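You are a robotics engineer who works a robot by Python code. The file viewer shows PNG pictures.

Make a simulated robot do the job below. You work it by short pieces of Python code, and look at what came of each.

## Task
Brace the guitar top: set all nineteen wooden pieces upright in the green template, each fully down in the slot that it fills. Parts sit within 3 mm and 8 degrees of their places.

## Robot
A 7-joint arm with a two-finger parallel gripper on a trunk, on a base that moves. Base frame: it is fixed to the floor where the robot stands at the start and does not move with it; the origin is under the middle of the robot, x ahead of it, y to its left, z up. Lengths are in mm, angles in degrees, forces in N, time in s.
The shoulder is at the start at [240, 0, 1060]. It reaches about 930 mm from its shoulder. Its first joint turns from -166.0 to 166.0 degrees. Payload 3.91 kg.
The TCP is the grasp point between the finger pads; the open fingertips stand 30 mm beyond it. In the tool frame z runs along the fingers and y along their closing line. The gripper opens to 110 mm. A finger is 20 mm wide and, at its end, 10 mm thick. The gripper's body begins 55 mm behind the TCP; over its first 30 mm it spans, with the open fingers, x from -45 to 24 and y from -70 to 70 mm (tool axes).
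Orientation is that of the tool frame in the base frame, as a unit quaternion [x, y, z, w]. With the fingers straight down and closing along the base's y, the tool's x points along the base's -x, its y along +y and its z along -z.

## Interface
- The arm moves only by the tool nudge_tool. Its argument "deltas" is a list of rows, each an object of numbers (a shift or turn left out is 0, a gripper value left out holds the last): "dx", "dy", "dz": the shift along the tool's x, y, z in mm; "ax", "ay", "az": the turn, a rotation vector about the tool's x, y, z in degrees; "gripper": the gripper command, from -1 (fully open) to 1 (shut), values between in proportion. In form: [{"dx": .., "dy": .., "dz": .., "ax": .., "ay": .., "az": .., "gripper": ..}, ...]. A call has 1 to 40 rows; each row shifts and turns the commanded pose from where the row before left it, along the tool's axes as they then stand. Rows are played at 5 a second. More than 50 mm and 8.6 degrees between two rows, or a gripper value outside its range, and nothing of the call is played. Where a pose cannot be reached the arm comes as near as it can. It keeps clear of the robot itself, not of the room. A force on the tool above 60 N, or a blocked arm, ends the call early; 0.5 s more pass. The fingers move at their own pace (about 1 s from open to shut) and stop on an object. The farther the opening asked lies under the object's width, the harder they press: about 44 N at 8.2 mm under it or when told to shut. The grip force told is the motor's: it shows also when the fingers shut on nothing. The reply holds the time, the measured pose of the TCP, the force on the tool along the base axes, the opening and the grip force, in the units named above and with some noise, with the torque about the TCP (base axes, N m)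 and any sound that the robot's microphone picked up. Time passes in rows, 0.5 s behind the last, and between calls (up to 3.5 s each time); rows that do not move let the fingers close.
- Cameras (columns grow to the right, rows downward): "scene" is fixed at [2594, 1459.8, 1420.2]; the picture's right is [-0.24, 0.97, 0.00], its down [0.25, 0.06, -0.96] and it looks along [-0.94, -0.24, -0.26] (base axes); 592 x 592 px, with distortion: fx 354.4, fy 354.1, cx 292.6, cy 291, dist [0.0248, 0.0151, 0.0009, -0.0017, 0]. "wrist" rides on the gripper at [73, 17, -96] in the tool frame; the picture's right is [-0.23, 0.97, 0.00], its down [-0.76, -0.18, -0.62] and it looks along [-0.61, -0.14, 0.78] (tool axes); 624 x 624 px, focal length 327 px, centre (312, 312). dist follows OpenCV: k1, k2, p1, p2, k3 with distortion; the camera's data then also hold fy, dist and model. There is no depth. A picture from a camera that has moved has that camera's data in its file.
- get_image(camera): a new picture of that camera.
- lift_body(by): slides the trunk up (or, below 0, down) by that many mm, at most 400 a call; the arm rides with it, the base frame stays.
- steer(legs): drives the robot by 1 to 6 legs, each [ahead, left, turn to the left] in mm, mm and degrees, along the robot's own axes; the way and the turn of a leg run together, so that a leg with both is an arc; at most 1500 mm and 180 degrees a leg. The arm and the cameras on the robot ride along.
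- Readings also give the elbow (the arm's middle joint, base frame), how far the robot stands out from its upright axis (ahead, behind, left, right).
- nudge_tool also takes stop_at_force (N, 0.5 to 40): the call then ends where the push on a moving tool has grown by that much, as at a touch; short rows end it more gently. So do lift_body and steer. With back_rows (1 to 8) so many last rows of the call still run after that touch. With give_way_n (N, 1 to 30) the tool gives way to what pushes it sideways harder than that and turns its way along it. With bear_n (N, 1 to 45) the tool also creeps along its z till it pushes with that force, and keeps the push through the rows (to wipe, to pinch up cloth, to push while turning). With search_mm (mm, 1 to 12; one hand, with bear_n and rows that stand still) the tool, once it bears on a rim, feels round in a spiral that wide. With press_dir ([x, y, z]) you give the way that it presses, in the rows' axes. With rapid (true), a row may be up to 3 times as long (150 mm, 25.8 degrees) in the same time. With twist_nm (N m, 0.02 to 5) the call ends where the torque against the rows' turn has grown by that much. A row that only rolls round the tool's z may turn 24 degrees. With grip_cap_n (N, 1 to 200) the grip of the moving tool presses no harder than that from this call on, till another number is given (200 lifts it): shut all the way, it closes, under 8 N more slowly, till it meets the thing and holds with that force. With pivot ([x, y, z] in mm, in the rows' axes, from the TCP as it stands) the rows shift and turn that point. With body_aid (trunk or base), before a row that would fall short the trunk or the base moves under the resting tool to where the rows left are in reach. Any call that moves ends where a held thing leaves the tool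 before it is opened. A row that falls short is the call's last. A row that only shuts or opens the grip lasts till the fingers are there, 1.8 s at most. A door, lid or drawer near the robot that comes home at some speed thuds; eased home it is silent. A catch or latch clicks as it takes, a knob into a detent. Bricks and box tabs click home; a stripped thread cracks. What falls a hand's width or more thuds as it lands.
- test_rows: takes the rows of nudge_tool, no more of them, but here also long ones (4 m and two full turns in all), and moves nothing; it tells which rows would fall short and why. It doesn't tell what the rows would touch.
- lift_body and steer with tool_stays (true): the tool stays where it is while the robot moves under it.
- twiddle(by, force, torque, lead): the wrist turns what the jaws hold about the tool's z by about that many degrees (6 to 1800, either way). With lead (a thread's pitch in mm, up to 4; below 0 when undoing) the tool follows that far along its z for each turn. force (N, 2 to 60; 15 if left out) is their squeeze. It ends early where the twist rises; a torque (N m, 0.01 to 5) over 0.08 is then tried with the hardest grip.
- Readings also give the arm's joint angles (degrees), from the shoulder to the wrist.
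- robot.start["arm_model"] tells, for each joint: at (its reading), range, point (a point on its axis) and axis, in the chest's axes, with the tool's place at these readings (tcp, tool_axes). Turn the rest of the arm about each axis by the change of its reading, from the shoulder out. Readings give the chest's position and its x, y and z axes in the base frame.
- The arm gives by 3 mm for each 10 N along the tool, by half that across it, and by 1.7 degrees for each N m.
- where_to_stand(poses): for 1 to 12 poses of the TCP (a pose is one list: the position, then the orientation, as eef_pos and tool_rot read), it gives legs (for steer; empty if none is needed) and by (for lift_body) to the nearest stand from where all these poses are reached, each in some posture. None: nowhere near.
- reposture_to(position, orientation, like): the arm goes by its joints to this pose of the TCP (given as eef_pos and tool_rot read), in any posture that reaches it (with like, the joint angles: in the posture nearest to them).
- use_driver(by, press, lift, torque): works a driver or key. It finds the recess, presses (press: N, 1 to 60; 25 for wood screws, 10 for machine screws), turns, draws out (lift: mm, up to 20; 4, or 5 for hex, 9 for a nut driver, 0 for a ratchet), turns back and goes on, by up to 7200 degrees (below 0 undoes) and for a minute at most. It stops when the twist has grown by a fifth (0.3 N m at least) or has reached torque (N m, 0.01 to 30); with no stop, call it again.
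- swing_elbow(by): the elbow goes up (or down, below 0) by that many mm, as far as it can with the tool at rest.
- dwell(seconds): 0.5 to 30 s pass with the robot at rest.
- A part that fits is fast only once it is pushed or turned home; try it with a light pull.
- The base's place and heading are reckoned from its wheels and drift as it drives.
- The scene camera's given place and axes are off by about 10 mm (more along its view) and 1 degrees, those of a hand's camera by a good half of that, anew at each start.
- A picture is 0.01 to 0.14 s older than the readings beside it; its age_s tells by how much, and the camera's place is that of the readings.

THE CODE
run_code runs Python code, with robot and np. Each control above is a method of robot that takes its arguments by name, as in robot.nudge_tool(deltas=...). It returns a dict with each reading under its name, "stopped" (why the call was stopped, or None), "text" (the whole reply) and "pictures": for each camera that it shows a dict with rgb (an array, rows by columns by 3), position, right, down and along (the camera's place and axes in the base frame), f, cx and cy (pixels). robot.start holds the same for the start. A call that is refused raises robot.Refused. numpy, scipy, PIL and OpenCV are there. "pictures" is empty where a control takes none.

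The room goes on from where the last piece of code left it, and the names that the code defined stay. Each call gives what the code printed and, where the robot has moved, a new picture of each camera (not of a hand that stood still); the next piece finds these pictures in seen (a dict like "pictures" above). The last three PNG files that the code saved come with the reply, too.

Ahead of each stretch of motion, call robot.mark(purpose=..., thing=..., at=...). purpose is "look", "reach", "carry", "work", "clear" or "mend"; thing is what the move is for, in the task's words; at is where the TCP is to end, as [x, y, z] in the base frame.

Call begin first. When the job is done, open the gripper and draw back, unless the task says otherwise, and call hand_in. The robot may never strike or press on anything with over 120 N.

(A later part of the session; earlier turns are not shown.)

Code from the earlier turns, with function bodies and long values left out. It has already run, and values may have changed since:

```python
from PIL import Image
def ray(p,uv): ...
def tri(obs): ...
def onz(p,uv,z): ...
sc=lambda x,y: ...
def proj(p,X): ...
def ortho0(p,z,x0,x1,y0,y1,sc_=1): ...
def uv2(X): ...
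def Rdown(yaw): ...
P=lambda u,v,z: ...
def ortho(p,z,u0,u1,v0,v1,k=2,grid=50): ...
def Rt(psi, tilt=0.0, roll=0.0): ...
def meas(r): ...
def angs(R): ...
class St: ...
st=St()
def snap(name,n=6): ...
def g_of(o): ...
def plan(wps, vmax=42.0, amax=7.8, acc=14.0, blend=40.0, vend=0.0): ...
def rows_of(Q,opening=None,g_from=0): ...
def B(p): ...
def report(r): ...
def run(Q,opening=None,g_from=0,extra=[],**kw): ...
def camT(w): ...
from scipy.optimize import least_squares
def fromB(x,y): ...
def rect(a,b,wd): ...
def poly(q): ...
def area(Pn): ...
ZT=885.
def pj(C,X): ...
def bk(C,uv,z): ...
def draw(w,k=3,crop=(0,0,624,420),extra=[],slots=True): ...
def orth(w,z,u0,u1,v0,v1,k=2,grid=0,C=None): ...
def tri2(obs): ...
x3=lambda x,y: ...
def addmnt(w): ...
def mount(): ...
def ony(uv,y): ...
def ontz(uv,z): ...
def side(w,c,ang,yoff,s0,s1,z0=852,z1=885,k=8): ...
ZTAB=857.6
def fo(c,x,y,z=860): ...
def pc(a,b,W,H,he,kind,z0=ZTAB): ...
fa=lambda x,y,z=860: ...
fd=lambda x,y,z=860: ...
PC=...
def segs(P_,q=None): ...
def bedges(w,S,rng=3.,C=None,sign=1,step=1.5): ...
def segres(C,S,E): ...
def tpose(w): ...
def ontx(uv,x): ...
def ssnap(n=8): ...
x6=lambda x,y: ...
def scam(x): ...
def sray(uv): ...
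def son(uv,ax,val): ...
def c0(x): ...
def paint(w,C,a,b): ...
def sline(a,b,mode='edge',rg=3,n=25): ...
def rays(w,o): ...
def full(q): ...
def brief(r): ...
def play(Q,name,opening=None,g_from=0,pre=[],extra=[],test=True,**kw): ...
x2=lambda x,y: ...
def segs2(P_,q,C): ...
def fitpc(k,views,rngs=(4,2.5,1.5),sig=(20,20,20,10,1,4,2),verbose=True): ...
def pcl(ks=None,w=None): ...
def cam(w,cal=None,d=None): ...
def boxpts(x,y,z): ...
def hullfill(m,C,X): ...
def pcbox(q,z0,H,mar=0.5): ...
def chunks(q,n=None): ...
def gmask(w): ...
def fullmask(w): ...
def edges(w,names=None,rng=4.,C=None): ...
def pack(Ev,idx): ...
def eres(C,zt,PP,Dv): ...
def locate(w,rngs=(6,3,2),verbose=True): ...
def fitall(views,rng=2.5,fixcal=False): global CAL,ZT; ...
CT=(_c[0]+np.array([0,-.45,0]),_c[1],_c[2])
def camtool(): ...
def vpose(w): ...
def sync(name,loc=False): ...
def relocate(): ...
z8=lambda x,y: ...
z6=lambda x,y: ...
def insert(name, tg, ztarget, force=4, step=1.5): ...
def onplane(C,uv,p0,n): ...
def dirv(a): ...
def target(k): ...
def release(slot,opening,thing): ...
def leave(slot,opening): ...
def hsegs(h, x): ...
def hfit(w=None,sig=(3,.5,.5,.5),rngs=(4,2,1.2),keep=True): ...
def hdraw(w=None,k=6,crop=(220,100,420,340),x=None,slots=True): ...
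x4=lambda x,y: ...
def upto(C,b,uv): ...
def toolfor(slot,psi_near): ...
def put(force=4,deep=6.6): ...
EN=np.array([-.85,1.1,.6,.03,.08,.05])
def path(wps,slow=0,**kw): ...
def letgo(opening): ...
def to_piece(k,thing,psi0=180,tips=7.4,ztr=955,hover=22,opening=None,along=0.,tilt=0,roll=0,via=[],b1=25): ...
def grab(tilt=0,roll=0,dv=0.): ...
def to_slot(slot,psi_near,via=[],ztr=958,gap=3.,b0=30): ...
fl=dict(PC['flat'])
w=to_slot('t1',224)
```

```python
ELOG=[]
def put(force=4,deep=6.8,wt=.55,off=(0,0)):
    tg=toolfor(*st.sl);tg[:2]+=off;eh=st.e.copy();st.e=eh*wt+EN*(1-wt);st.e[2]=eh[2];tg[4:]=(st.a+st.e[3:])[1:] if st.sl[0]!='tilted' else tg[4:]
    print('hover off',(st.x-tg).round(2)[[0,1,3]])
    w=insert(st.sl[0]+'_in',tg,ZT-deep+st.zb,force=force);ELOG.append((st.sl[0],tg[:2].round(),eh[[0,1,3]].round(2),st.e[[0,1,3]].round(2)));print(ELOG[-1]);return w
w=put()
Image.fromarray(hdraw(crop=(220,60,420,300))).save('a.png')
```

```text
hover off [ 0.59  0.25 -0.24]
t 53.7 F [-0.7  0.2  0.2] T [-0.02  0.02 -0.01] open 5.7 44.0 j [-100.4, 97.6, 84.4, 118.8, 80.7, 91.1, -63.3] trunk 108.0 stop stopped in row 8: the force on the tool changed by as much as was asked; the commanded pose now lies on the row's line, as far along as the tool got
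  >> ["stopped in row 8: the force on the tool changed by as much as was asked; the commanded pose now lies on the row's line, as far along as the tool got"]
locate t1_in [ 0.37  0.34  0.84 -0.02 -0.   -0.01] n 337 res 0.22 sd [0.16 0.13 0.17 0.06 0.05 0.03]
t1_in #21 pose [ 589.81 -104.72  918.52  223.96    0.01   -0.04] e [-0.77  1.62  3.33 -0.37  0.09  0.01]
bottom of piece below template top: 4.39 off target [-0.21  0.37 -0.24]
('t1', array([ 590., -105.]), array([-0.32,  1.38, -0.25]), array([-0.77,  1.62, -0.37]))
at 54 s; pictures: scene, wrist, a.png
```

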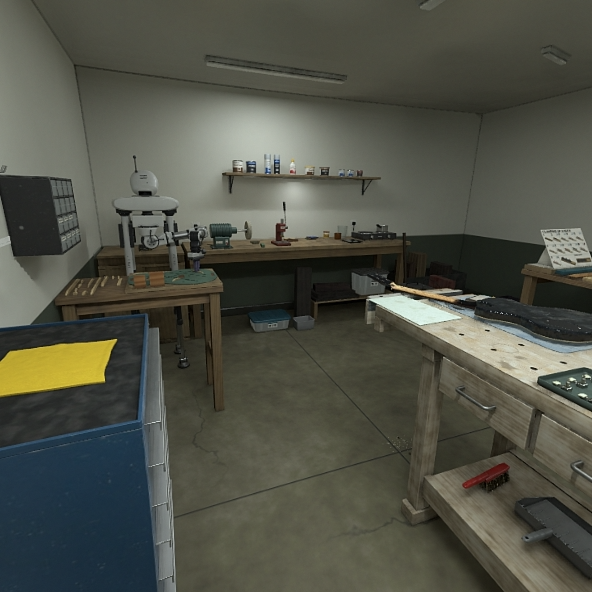

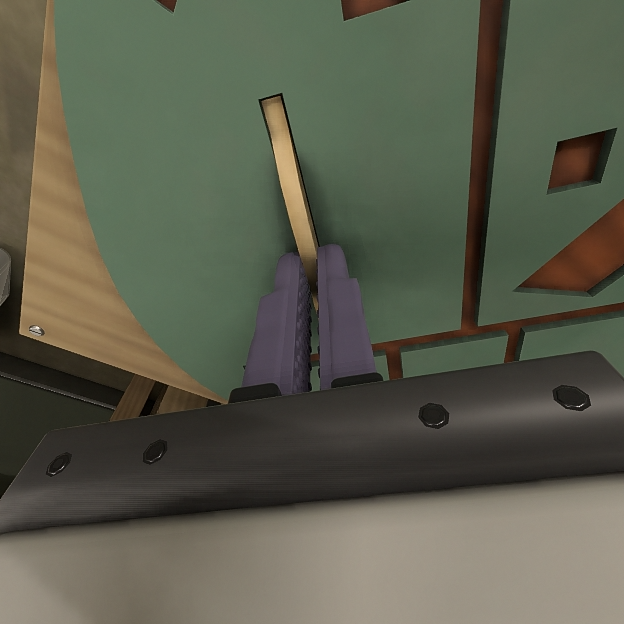

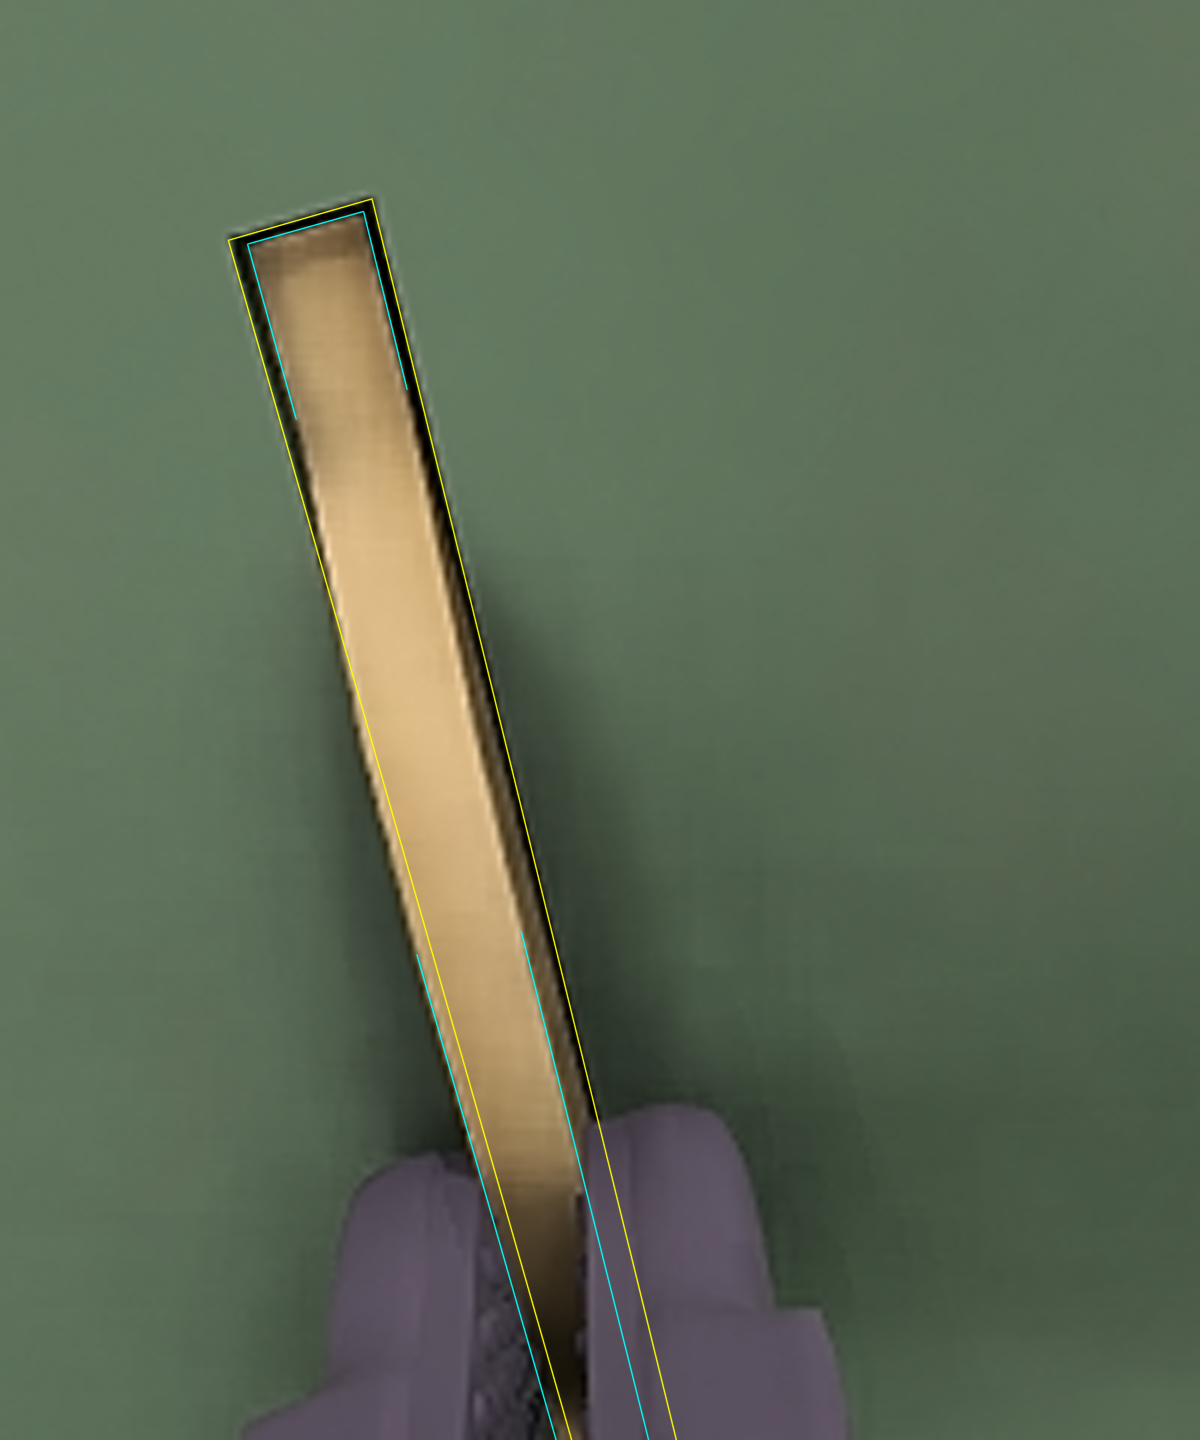

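```python
def pfit(k,w=None,sig=(20,20,20,.2,.2,.3,.2),rngs=(6,3,1.5)): return fitpc(k,[w or st.w],rngs=rngs,sig=sig)
def pshow(k=2): Image.fromarray(draw(st.w,k,extra=pcl(),slots=True)).save('a.png')
del PC['t1'];PC['flat']['q'][1]=-565.4
letgo(15)
w=to_piece('sA','small diagonal brace',tips=7.8)
pfit('sA');pshow()
```

```text
t 54.4 F [-0.1 -0.2  0. ] T [-0.01  0.01  0.01] open 14.9 0.2 j [-100.4, 97.6, 84.4, 118.8, 80.6, 91.1, -63.6] trunk 108.0 stop None
  >> ['mean force: [0.07, 0.0, -0.25]']
t 58.2 F [-0.   0.1 -0.6] T [ 0.01 -0.02  0.01] open 14.9 0.1 j [-31.0, 106.2, 83.3, 139.6, 74.4, 82.1, -109.4] trunk 108.0 stop None
sA_hov #22 pose [ 497.47 -581.6   917.27  180.54    0.11   -0.  ] e [-0.44 -0.55  0.47 -0.04  0.19  0.05]
[ 497.06 -579.95    0.61   57.7     6.8    13.5     2.  ]
sA [ 496.95 -580.87    0.21   58.      6.86   13.54    2.07] [42] 0.16
at 58 s; pictures: scene, wrist, a.png
```

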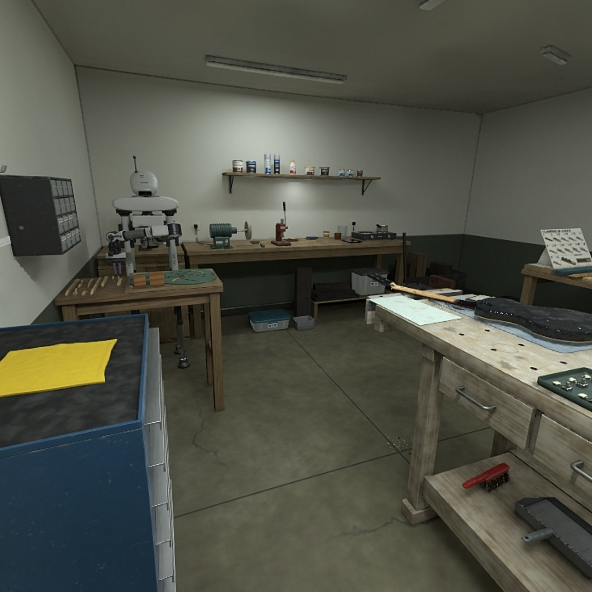

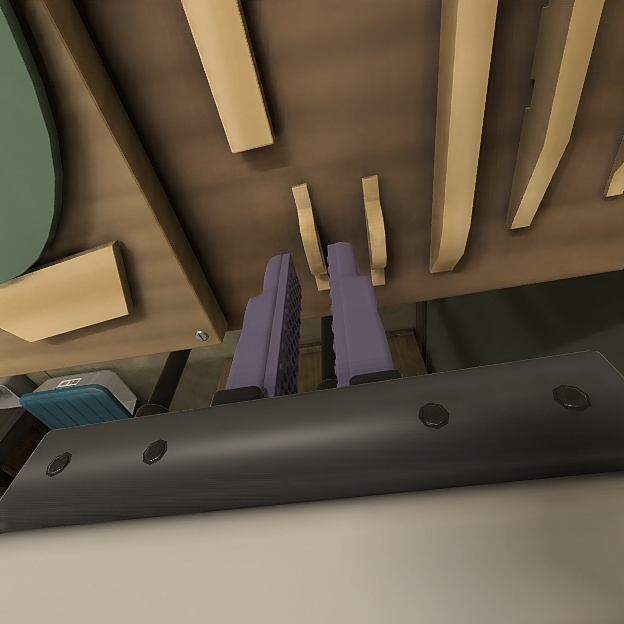

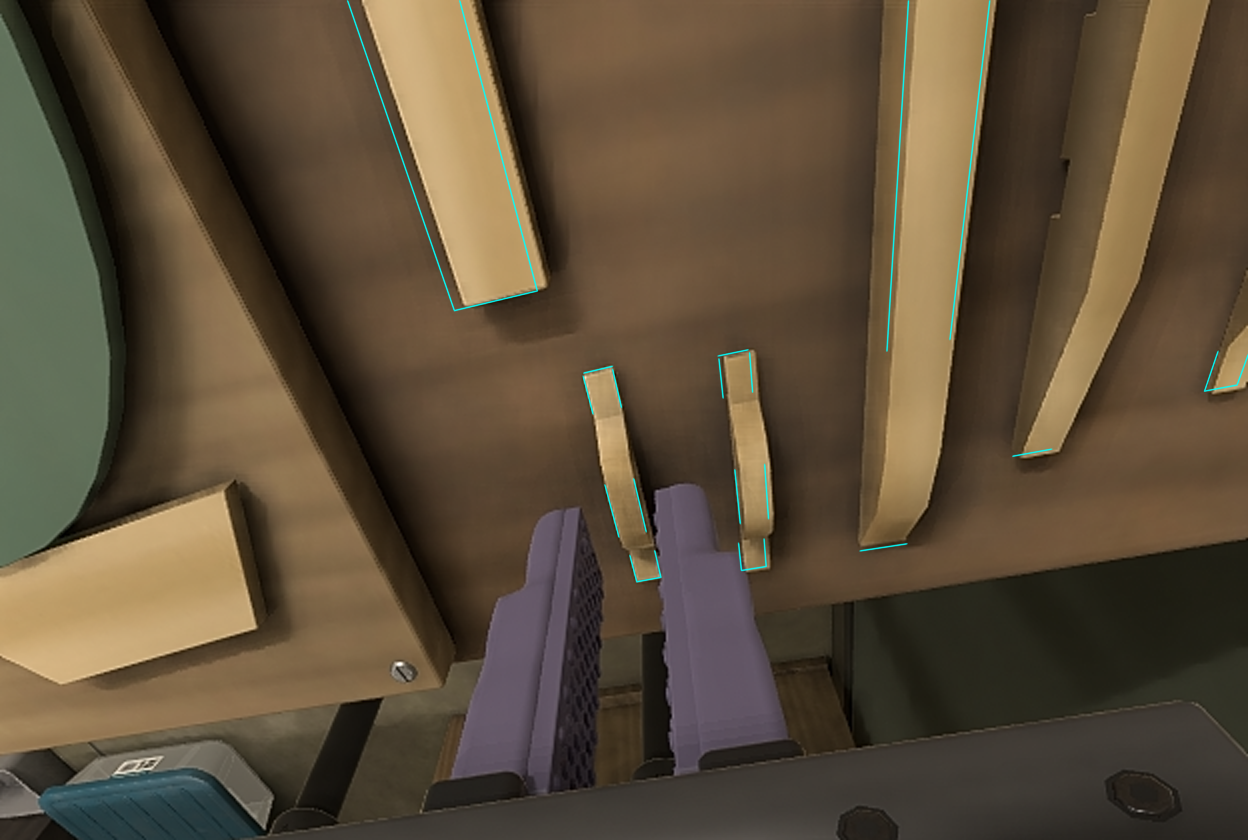

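```python
def grab(tilt=0,roll=0,dv=0.,force=6):
    G=st.gr;P_=PC[G['k']];q=P_['q'];c=q[:2]+dirv(q[2])*G['along']+dirv(q[2]+90)*dv;g=full((c[0],c[1],P_['z0']+30+G['tips'],G['psi0']+q[2],tilt,roll))
    robot.mark(purpose='reach',thing=G['thing'],at=B(g))
    e=EN*.5+st.e*.5;e[:2]=EN[:2]*.15+st.e[:2]*.85;c=g-e;z0=st.p[2];n=int(np.ceil((z0-c[2])/4.8))
    Q=np.array([np.r_[c[:2],z,c[3:]] for z in np.linspace(z0,c[2],n+1)[1:]])
    w=play(Q,G['k']+'_grip',extra=[{},{'gripper':1}],stop_at_force=force)
    st.zb=(st.x[2]+c[2]+EN[2])/2-P_['z0']
    st.held=dict(k=G['k'],dx=-G['along']*np.cos(np.radians(G['psi0']-180)),dy=-.35,dpsi=0.,L=q[3],W=q[4],H=q[5],he=q[6],zb=st.zb,kind=P_['kind']);print('zb',round(st.zb,2))
    return not st.r['stopped'] and abs(st.r['opening']-(q[4]-1.2))<1.2
def hfit(w=None,sig=(3,.4,.3,.4),rngs=(7,3,1.5),keep=True,show=True):
    w=w or st.w;h=st.held;x0=np.array([h['dx'],h['dy'],h['dpsi'],h['zb']]);x=x0.copy()
    for rg in rngs:
        S=hsegs(h,x);E=bedges(w,S,min(rg,3),C=CT,step=1.)
        if rg>3:
            E0_=bedges(w,S[:1],rg,C=CT,step=1.);E=np.vstack([E[E[:,0]>0],E0_])
        sol=least_squares(lambda x:np.r_[segres(CT,hsegs(h,x),E),(x-x0)/np.array(sig)*.6],x,loss='soft_l1',f_scale=.3);x=sol.x
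    print('held',x.round(2),np.bincount(E[:,0].astype(int)),round(float(np.median(abs(sol.fun))*1.48),2))
    if keep: h['dx'],h['dy'],h['dpsi']=x[:3]
    return x
def hshow(x=None,name='a.png'):
    L=st.held['L'];y0=int(np.clip(pj(CT,[st.held['dx']+L/2,0,st.held['zb']])[1]-30,0,190))
    Image.fromarray(hdraw(k=5,crop=(210,y0,410,min(y0+230,340)),x=x)).save(name)
PC['sA']['q'][3]=57.8
if grab():
    x=hfit();hshow(x,'c.png')
    w=to_slot('s2',134);x=hfit();print((st.x-toolfor(*st.sl)).round(2));hshow(x)
```

```text
t 60.3 F [-1.1  0.   1.5] T [ 0.02  0.03 -0.03] open 5.8 43.8 j [-30.3, 105.1, 87.2, 140.2, 78.2, 80.4, -109.8] trunk 108.0 stop None
  >> ['mean force: [0.0, -0.07, -0.17]']
sA_grip #23 pose [ 496.35 -579.58  894.43  180.13    0.15    0.03] e [-1.1   0.98 -0.43 -0.08  0.28  0.08]
zb 37.35
held [-0.31 -0.42 -0.03 37.34] [6 0 9 0 0 0 9] 0.2
t 63.6 F [-0.2 -0.2 -0.4] T [ 0.05  0.   -0.01] open 5.8 44.3 j [-77.2, 93.7, 78.8, 134.6, 79.4, 95.2, -12.5] trunk 108.0 stop None
locate s2_hov [ 1.02 -0.9  -0.69  0.23  0.05  0.07] n 661 res 0.15 sd [0.12 0.05 0.05 0.02 0.04 0.01]
s2_hov #24 pose [ 596.75 -322.99  923.45  133.82    0.04   -0.07] e [-1.14  0.34  0.65 -0.23  0.12 -0.02]
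wanted [ 597.05 -322.23  923.4   134.07    0.      0.  ]
held [ 0.59 -0.47 -0.06 37.34] [6 0 9 0 0 0 9] 0.17
[ 0.37 -1.38 -0.45 -0.23  0.04 -0.07]
at 64 s; pictures: scene, wrist, c.png, a.png
```

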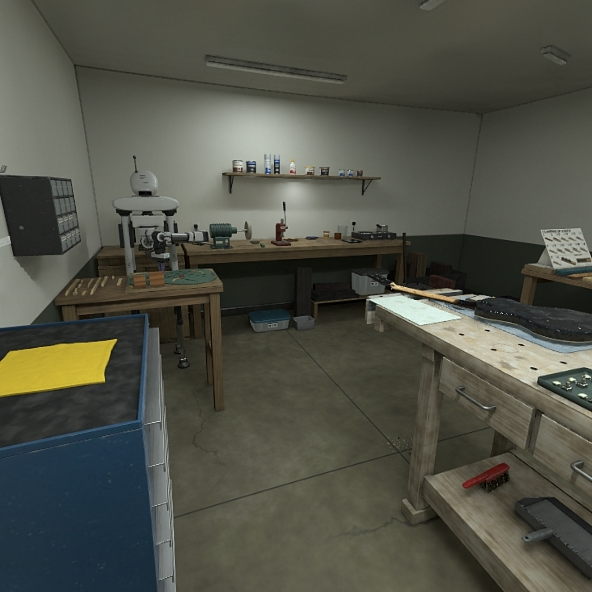

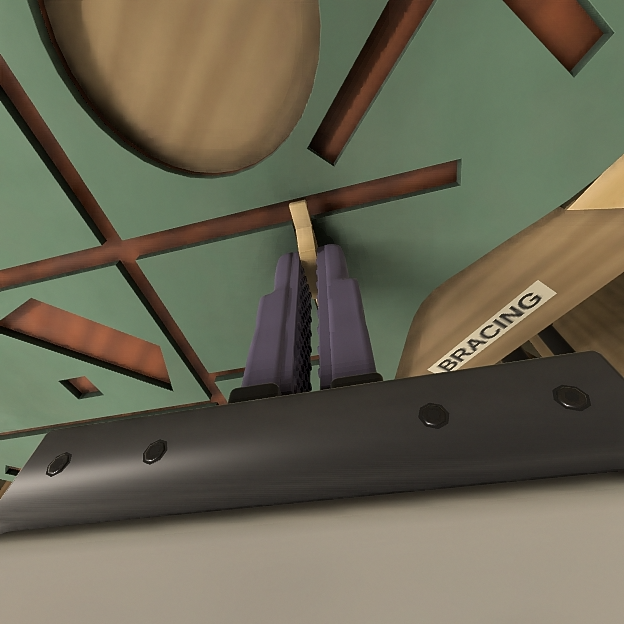

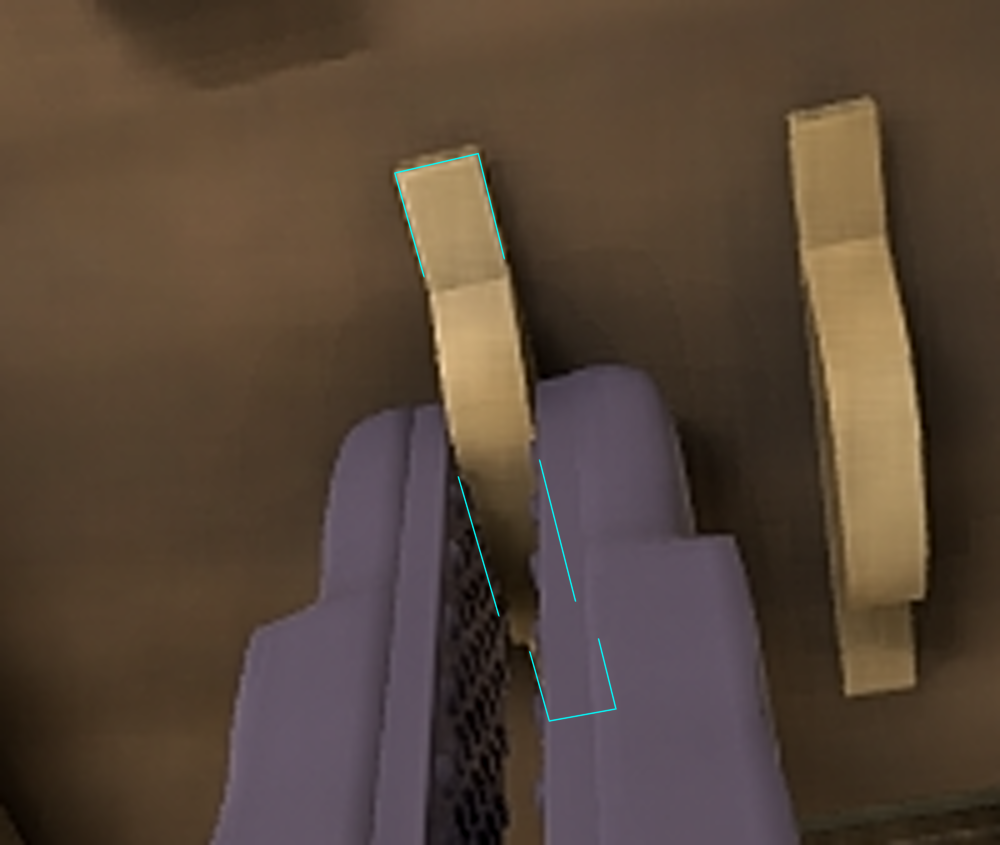

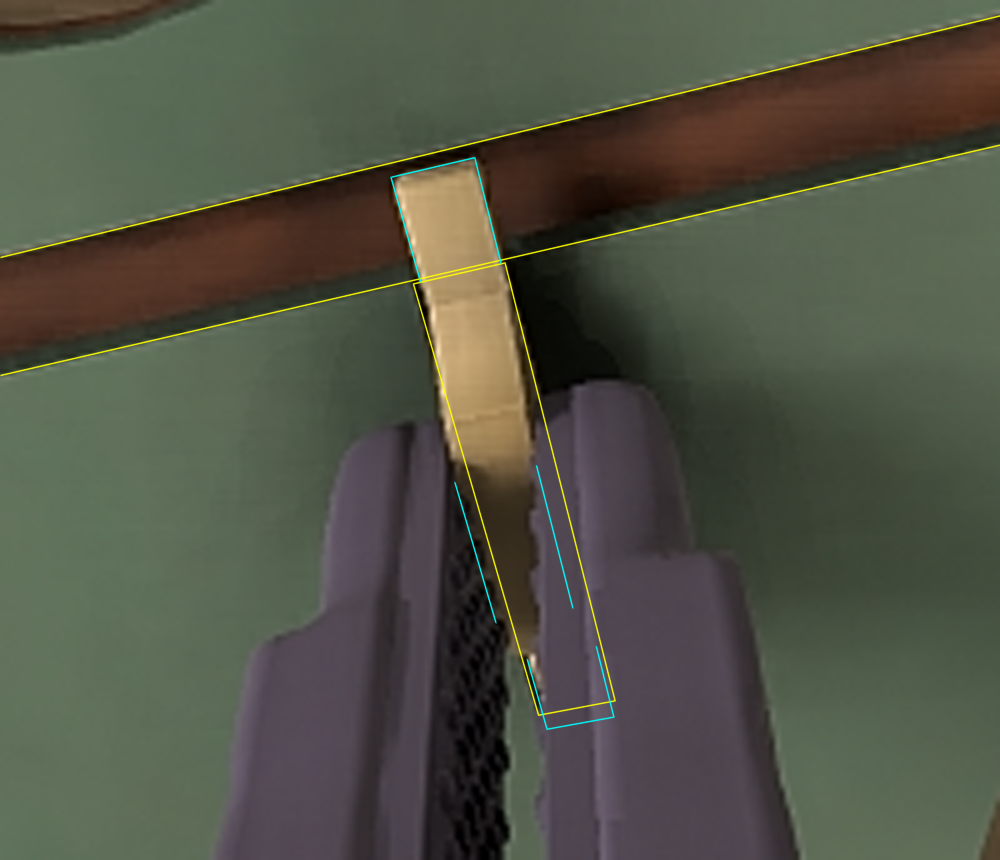

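```python
st.held['dx']=-.14;st.held['he']=2.4
for k in PC:
    if PC[k]['kind']=='thin': PC[k]['q'][6]=2.4
w=put(wt=.65);hshow()
```

```text
hover off [-0.14 -0.85 -0.23]
t 66.0 F [-0.4 -0.5  0.4] T [-0.03 -0.01 -0.03] open 5.8 43.9 j [-77.3, 93.2, 80.0, 134.8, 80.6, 94.7, -12.3] trunk 108.0 stop stopped in row 8: the force on the tool changed by as much as was asked; the commanded pose now lies on the row's line, as far along as the tool got
  >> ["stopped in row 8: the force on the tool changed by as much as was asked; the commanded pose now lies on the row's line, as far along as the tool got"]
locate s2_in [ 0.61 -0.87  0.11 -0.03  0.07 -0.  ] n 551 res 0.17 sd [0.12 0.06 0.05 0.02 0.05 0.01]
s2_in #25 pose [ 597.28 -321.9   915.72  133.83    0.06   -0.06] e [-0.65  0.85  2.77 -0.36  0.14 -0.01]
bottom of piece below template top: 4.68 off target [ 0.39  0.24 -0.22]
('s2', array([ 597., -322.]), array([-1.14,  0.34, -0.23]), array([-0.65,  0.85, -0.36]))
at 66 s; pictures: scene, wrist, a.png
```

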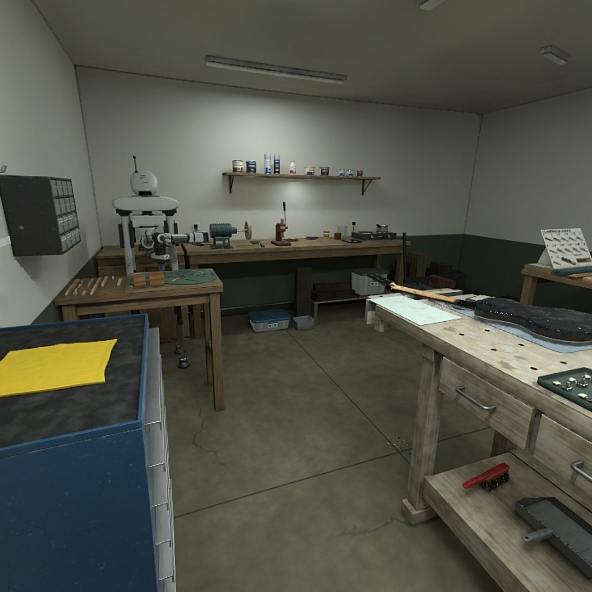

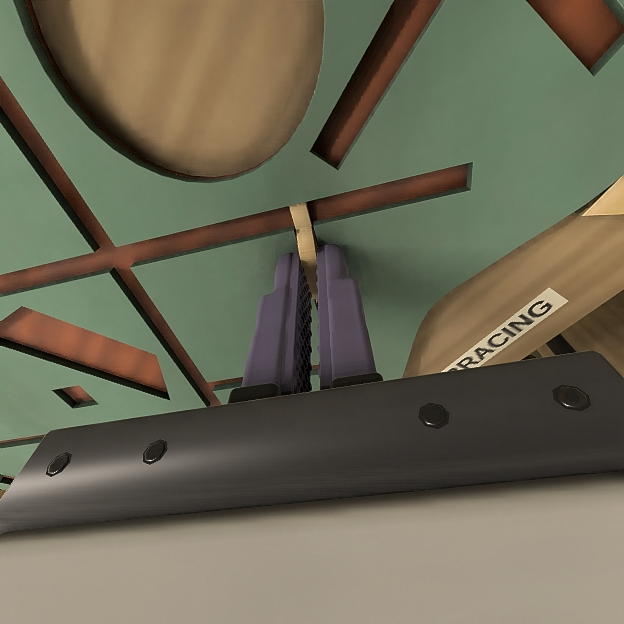

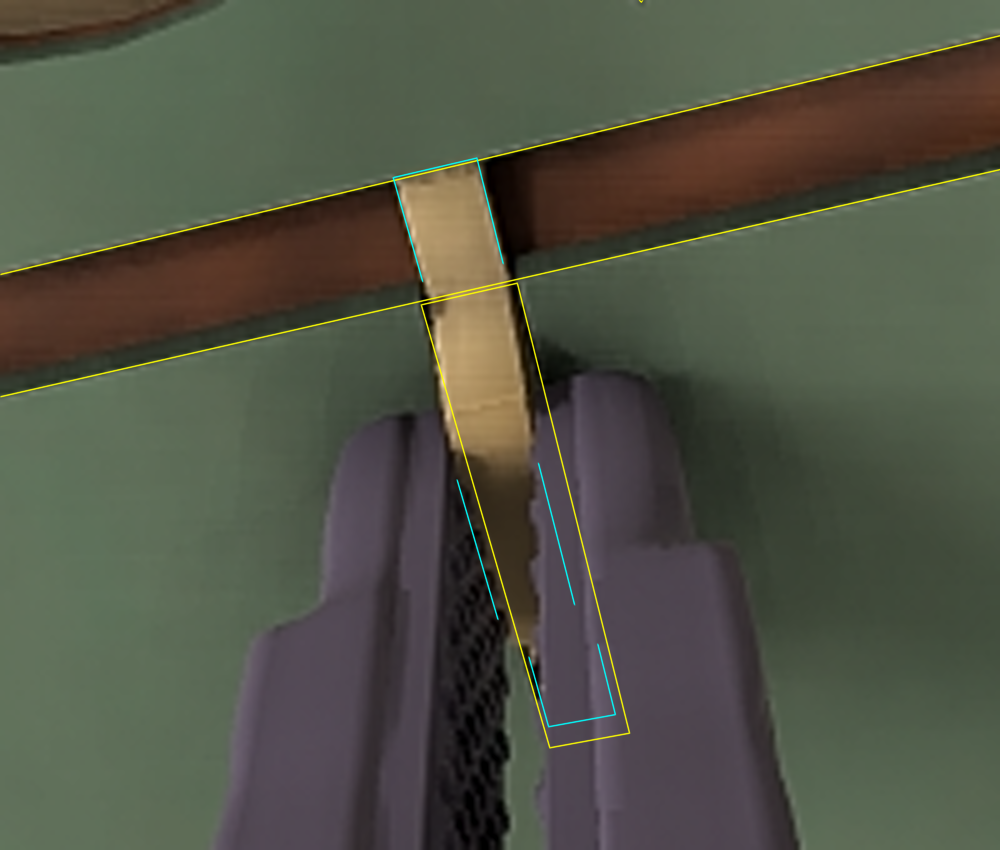

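```python
EN=np.array([-.78,1.12,.5,-.12,.1,0.])
def put(force=4,deep=6.8,wt=(.2,.35,1,.7,.5,.5),off=(0,0),tilt=0):
    tg=toolfor(*st.sl);tg[:2]+=off;eh=st.e.copy();wt=np.array(wt)*np.ones(6);st.e=eh*wt+EN*(1-wt);st.e[2]=eh[2];tg[4:]=(st.a+st.e[3:])[1:]
    print('hover off',(st.x-tg).round(2)[[0,1,3]])
    w=insert(st.sl[0]+'_in',tg,ZT-deep+st.zb,force=force);ELOG.append((st.sl[0],tg[:2].round(),eh[[0,1,3]].round(2),st.e[[0,1,3]].round(2)));print(ELOG[-1]);return w
del PC['sA']
letgo(15)
w=to_piece('sB','small diagonal brace',tips=8)
pfit('sB');pshow()
```

```text
t 66.8 F [-0.6  0.1 -0.1] T [0. 0. 0.] open 14.7 0.0 j [-77.4, 93.3, 80.0, 134.8, 80.6, 94.7, -12.6] trunk 108.0 stop None
  >> ['mean force: [-0.22, 0.16, -0.25]']
t 69.6 F [-0.1  0.2  0.5] T [0.01 0.02 0.  ] open 14.7 0.0 j [-24.7, 107.3, 84.6, 136.1, 74.0, 81.4, -110.1] trunk 108.0 stop None
sB_hov #26 pose [ 494.22 -610.82  917.1   178.74    0.05    0.18] e [-0.63  0.93  0.   -0.09  0.15  0.18]
[ 494.07 -610.63   -1.29   57.7     6.8    13.5     2.4 ]
sB [ 494.65 -609.18   -1.35   57.58    6.78   13.55    2.3 ] [47] 0.15
at 70 s; pictures: scene, wrist, a.png
```

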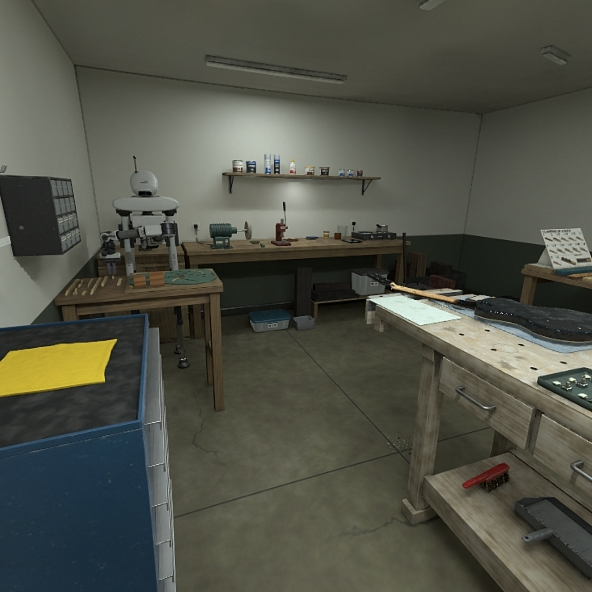

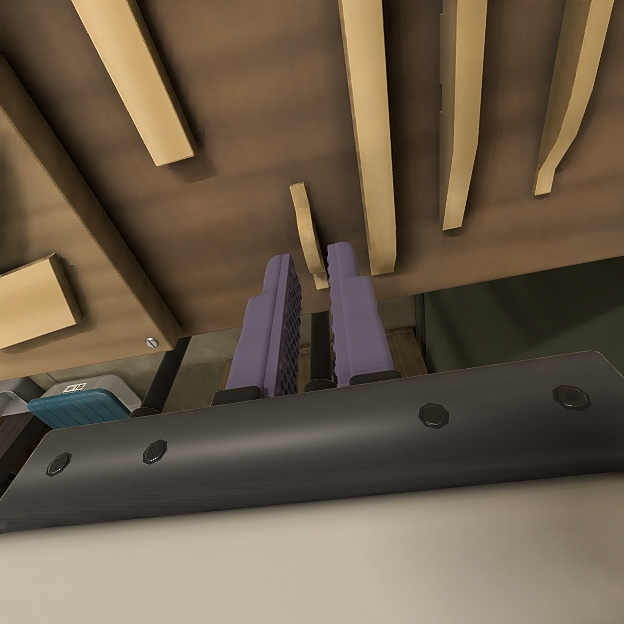

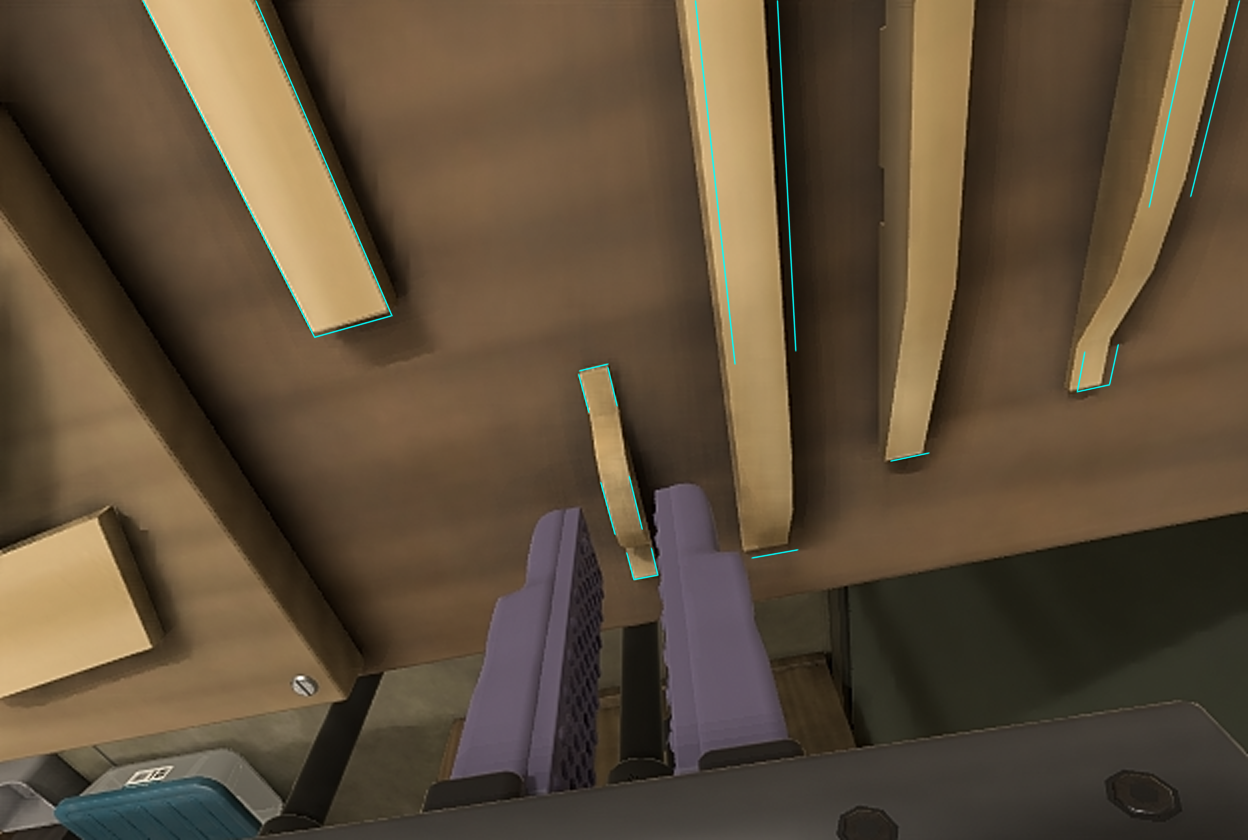

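```python
def pfit(k,w=None,sig=(20,20,20,.2,.2,.3,.2),rngs=(7,3,1.5),trust=.7):
    q0=PC[k]['q'].copy();fitpc(k,[w or st.w],rngs=rngs,sig=sig);q=PC[k]['q'];d=q[:3]-q0[:3];print('fit-map',d.round(2))
    ok=np.linalg.norm(d[:2])<2.6 and abs(d[2])<1.5
    q[3:]=q0[3:]
    if ok: q[:2]=q0[:2]+(1-trust)*d[:2];q[2]=q0[2]+.5*d[2]
    return ok
def grab(tilt=0,roll=0,dv=0.,force=6):
    G=st.gr;P_=PC[G['k']];q=P_['q'];c=q[:2]+dirv(q[2])*G['along']+dirv(q[2]+90)*dv;g=full((c[0],c[1],P_['z0']+30+G['tips'],G['psi0']+q[2],tilt,roll))
    g[:2]-=Rt(*g[3:]).apply([0,-.35,0])[:2]
    robot.mark(purpose='reach',thing=G['thing'],at=B(g))
    e=EN*.75+st.e*.25;c=g-e;z0=st.p[2];n=int(np.ceil((z0-c[2])/4.8))
    Q=np.array([np.r_[c[:2],z,c[3:]] for z in np.linspace(z0,c[2],n+1)[1:]])
    w=play(Q,G['k']+'_grip',extra=[{},{'gripper':1}],stop_at_force=force)
    st.zb=(st.x[2]+c[2]+EN[2])/2-P_['z0']
    st.held=dict(k=G['k'],dx=-G['along']*np.cos(np.radians(G['psi0']-180)),dy=-.38,dpsi=0.,L=q[3],W=q[4],H=q[5],he=q[6],zb=st.zb,kind=P_['kind']);print('zb',round(st.zb,2))
    return not st.r['stopped'] and abs(st.r['opening']-(q[4]-1.2))<1.2
PC['sB']['q']=np.array([494.25,-610.1,-1.32,57.7,6.8,13.5,2.4])
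if grab():
    x=hfit();hshow(x,'c.png')
    w=to_slot('s1',224);x=hfit(keep=False);print((st.x-toolfor(*st.sl)).round(2));hshow()
```

```text
t 71.7 F [-0.4  0.  -0.3] T [-0.02 -0.01  0.03] open 5.7 44.0 j [-24.3, 106.2, 88.2, 137.0, 77.5, 79.6, -110.9] trunk 108.0 stop None
  >> ['mean force: [-0.25, -0.31, -0.14]']
sB_grip #27 pose [ 492.89 -610.11  896.4   178.65    0.03    0.1 ] e [-2.1   1.41  1.18 -0.14  0.14  0.14]
zb 38.46
held [ 1.02 -0.67 -0.07 38.44] [6 0 8 0 0 0 8] 0.25
t 75.6 F [ 0.   0.4 -0.5] T [-0.02  0.01  0.  ] open 5.7 44.0 j [-59.8, 100.9, 88.0, 105.3, 78.9, 88.9, -90.0] trunk 108.0 stop None
locate s1_hov [ 0.71  0.79 -0.72  0.    0.12  0.07] n 548 res 0.15 sd [0.07 0.16 0.1  0.04 0.03 0.02]
s1_hov #28 pose [ 751.67 -325.57  925.82  223.93    0.02   -0.15] e [-0.8   0.78  1.81 -0.33  0.12 -0.15]
wanted [ 751.69 -325.24  924.52  224.14    0.      0.  ]
held [ 1.12 -0.35 -0.03 38.39] [6 0 8 0 0 0 8] 0.29
[-0.02 -0.34  0.81 -0.21  0.02 -0.15]
at 76 s; pictures: scene, wrist, c.png, a.png
```

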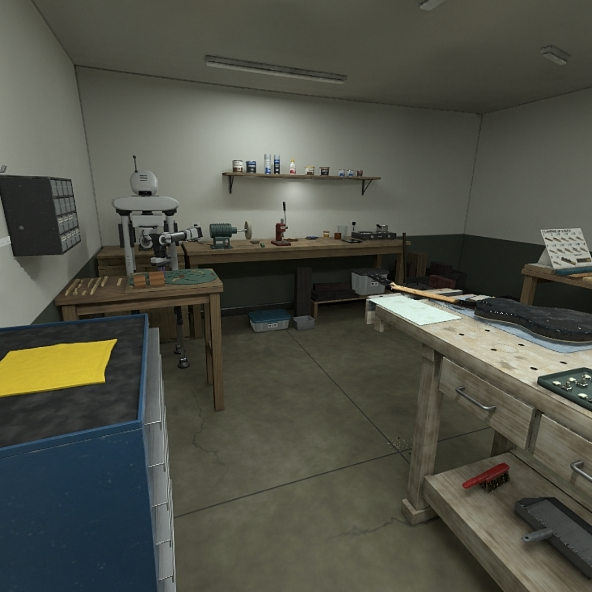

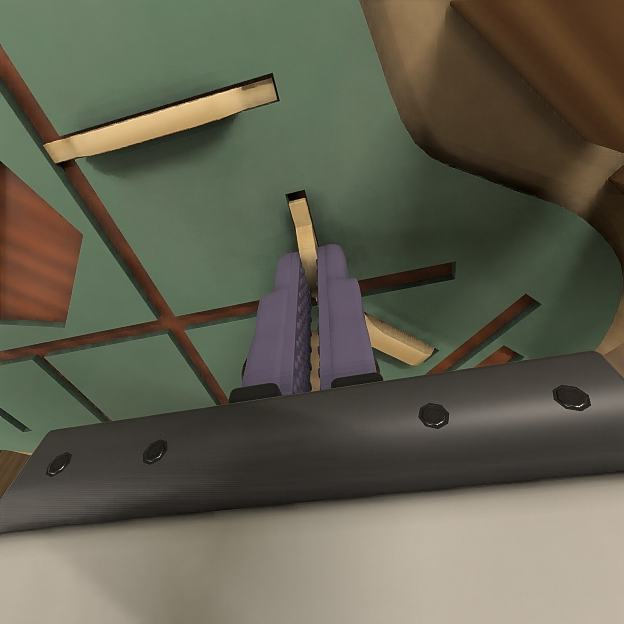

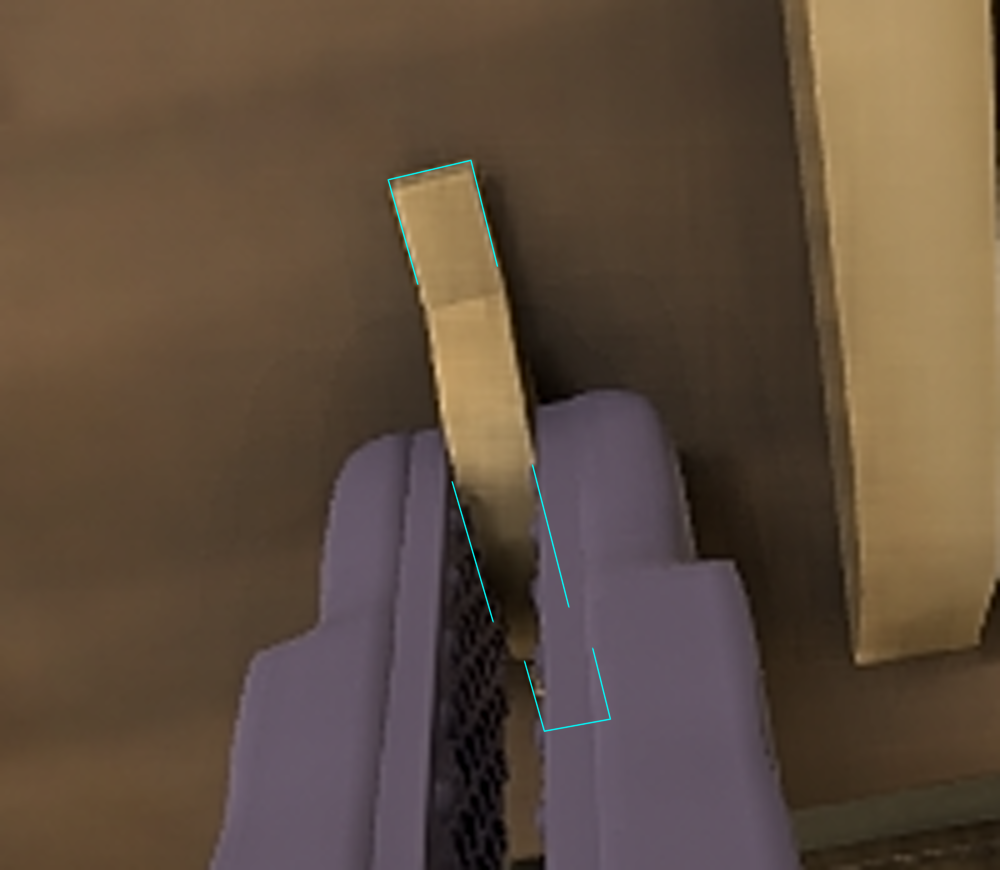

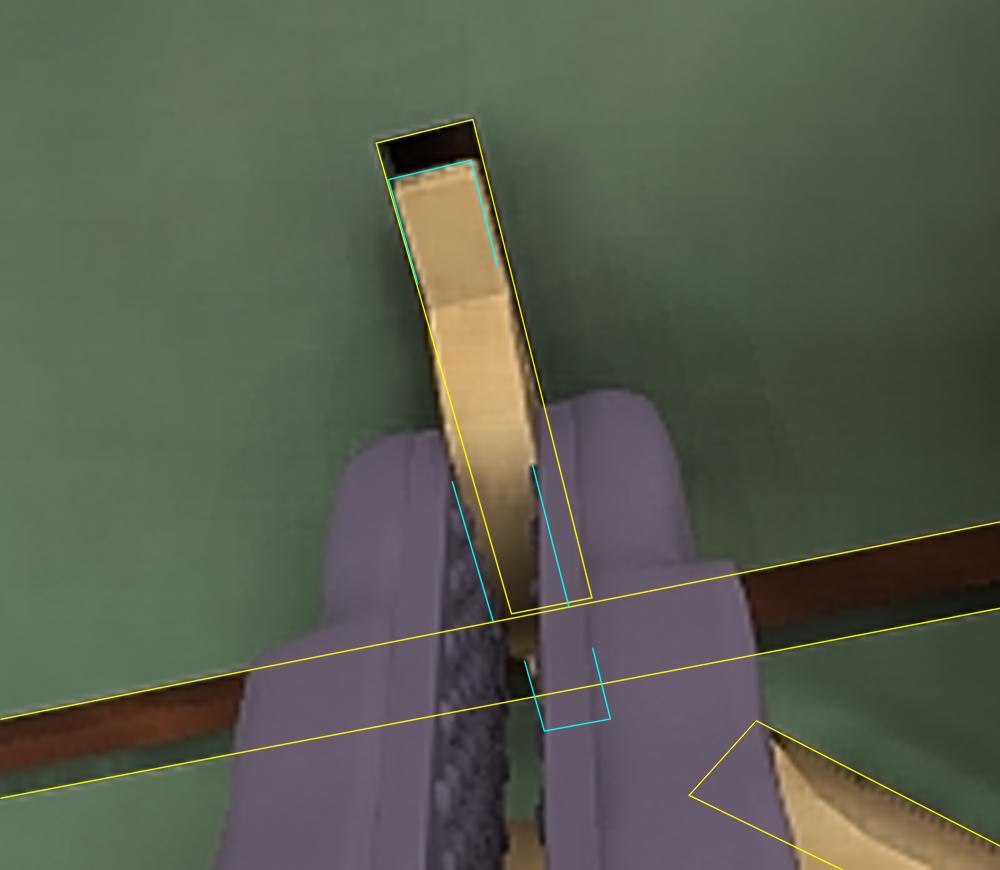

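```python
st.held.update(dx=.25,dy=-.42,dpsi=0)
w=put();hshow()
```

```text
hover off [-0.39 -1.05 -0.28]
t 77.9 F [0.1 0.4 0.7] T [-0.02  0.02  0.  ] open 5.7 44.8 j [-59.8, 100.4, 88.9, 105.4, 79.7, 88.1, -90.4] trunk 107.0 stop stopped in row 9: the force on the tool changed by as much as was asked; the commanded pose now lies on the row's line, as far along as the tool got
  >> ["stopped in row 9: the force on the tool changed by as much as was asked; the commanded pose now lies on the row's line, as far along as the tool got"]
locate s1_in [ 1.03 -0.61 -0.66 -0.11 -0.02  0.03] n 468 res 0.15 sd [0.07 0.19 0.1  0.05 0.03 0.03]
s1_in #29 pose [ 752.28 -324.6   916.63  224.42    0.05   -0.17] e [-0.57  0.93  3.72 -0.06  0.15 -0.17]
bottom of piece below template top: 4.88 off target [ 0.21 -0.07  0.21]
('s1', array([ 752., -325.]), array([-0.8 ,  0.78, -0.33]), array([-0.57,  0.93, -0.06]))
at 78 s; pictures: scene, wrist, a.png
```

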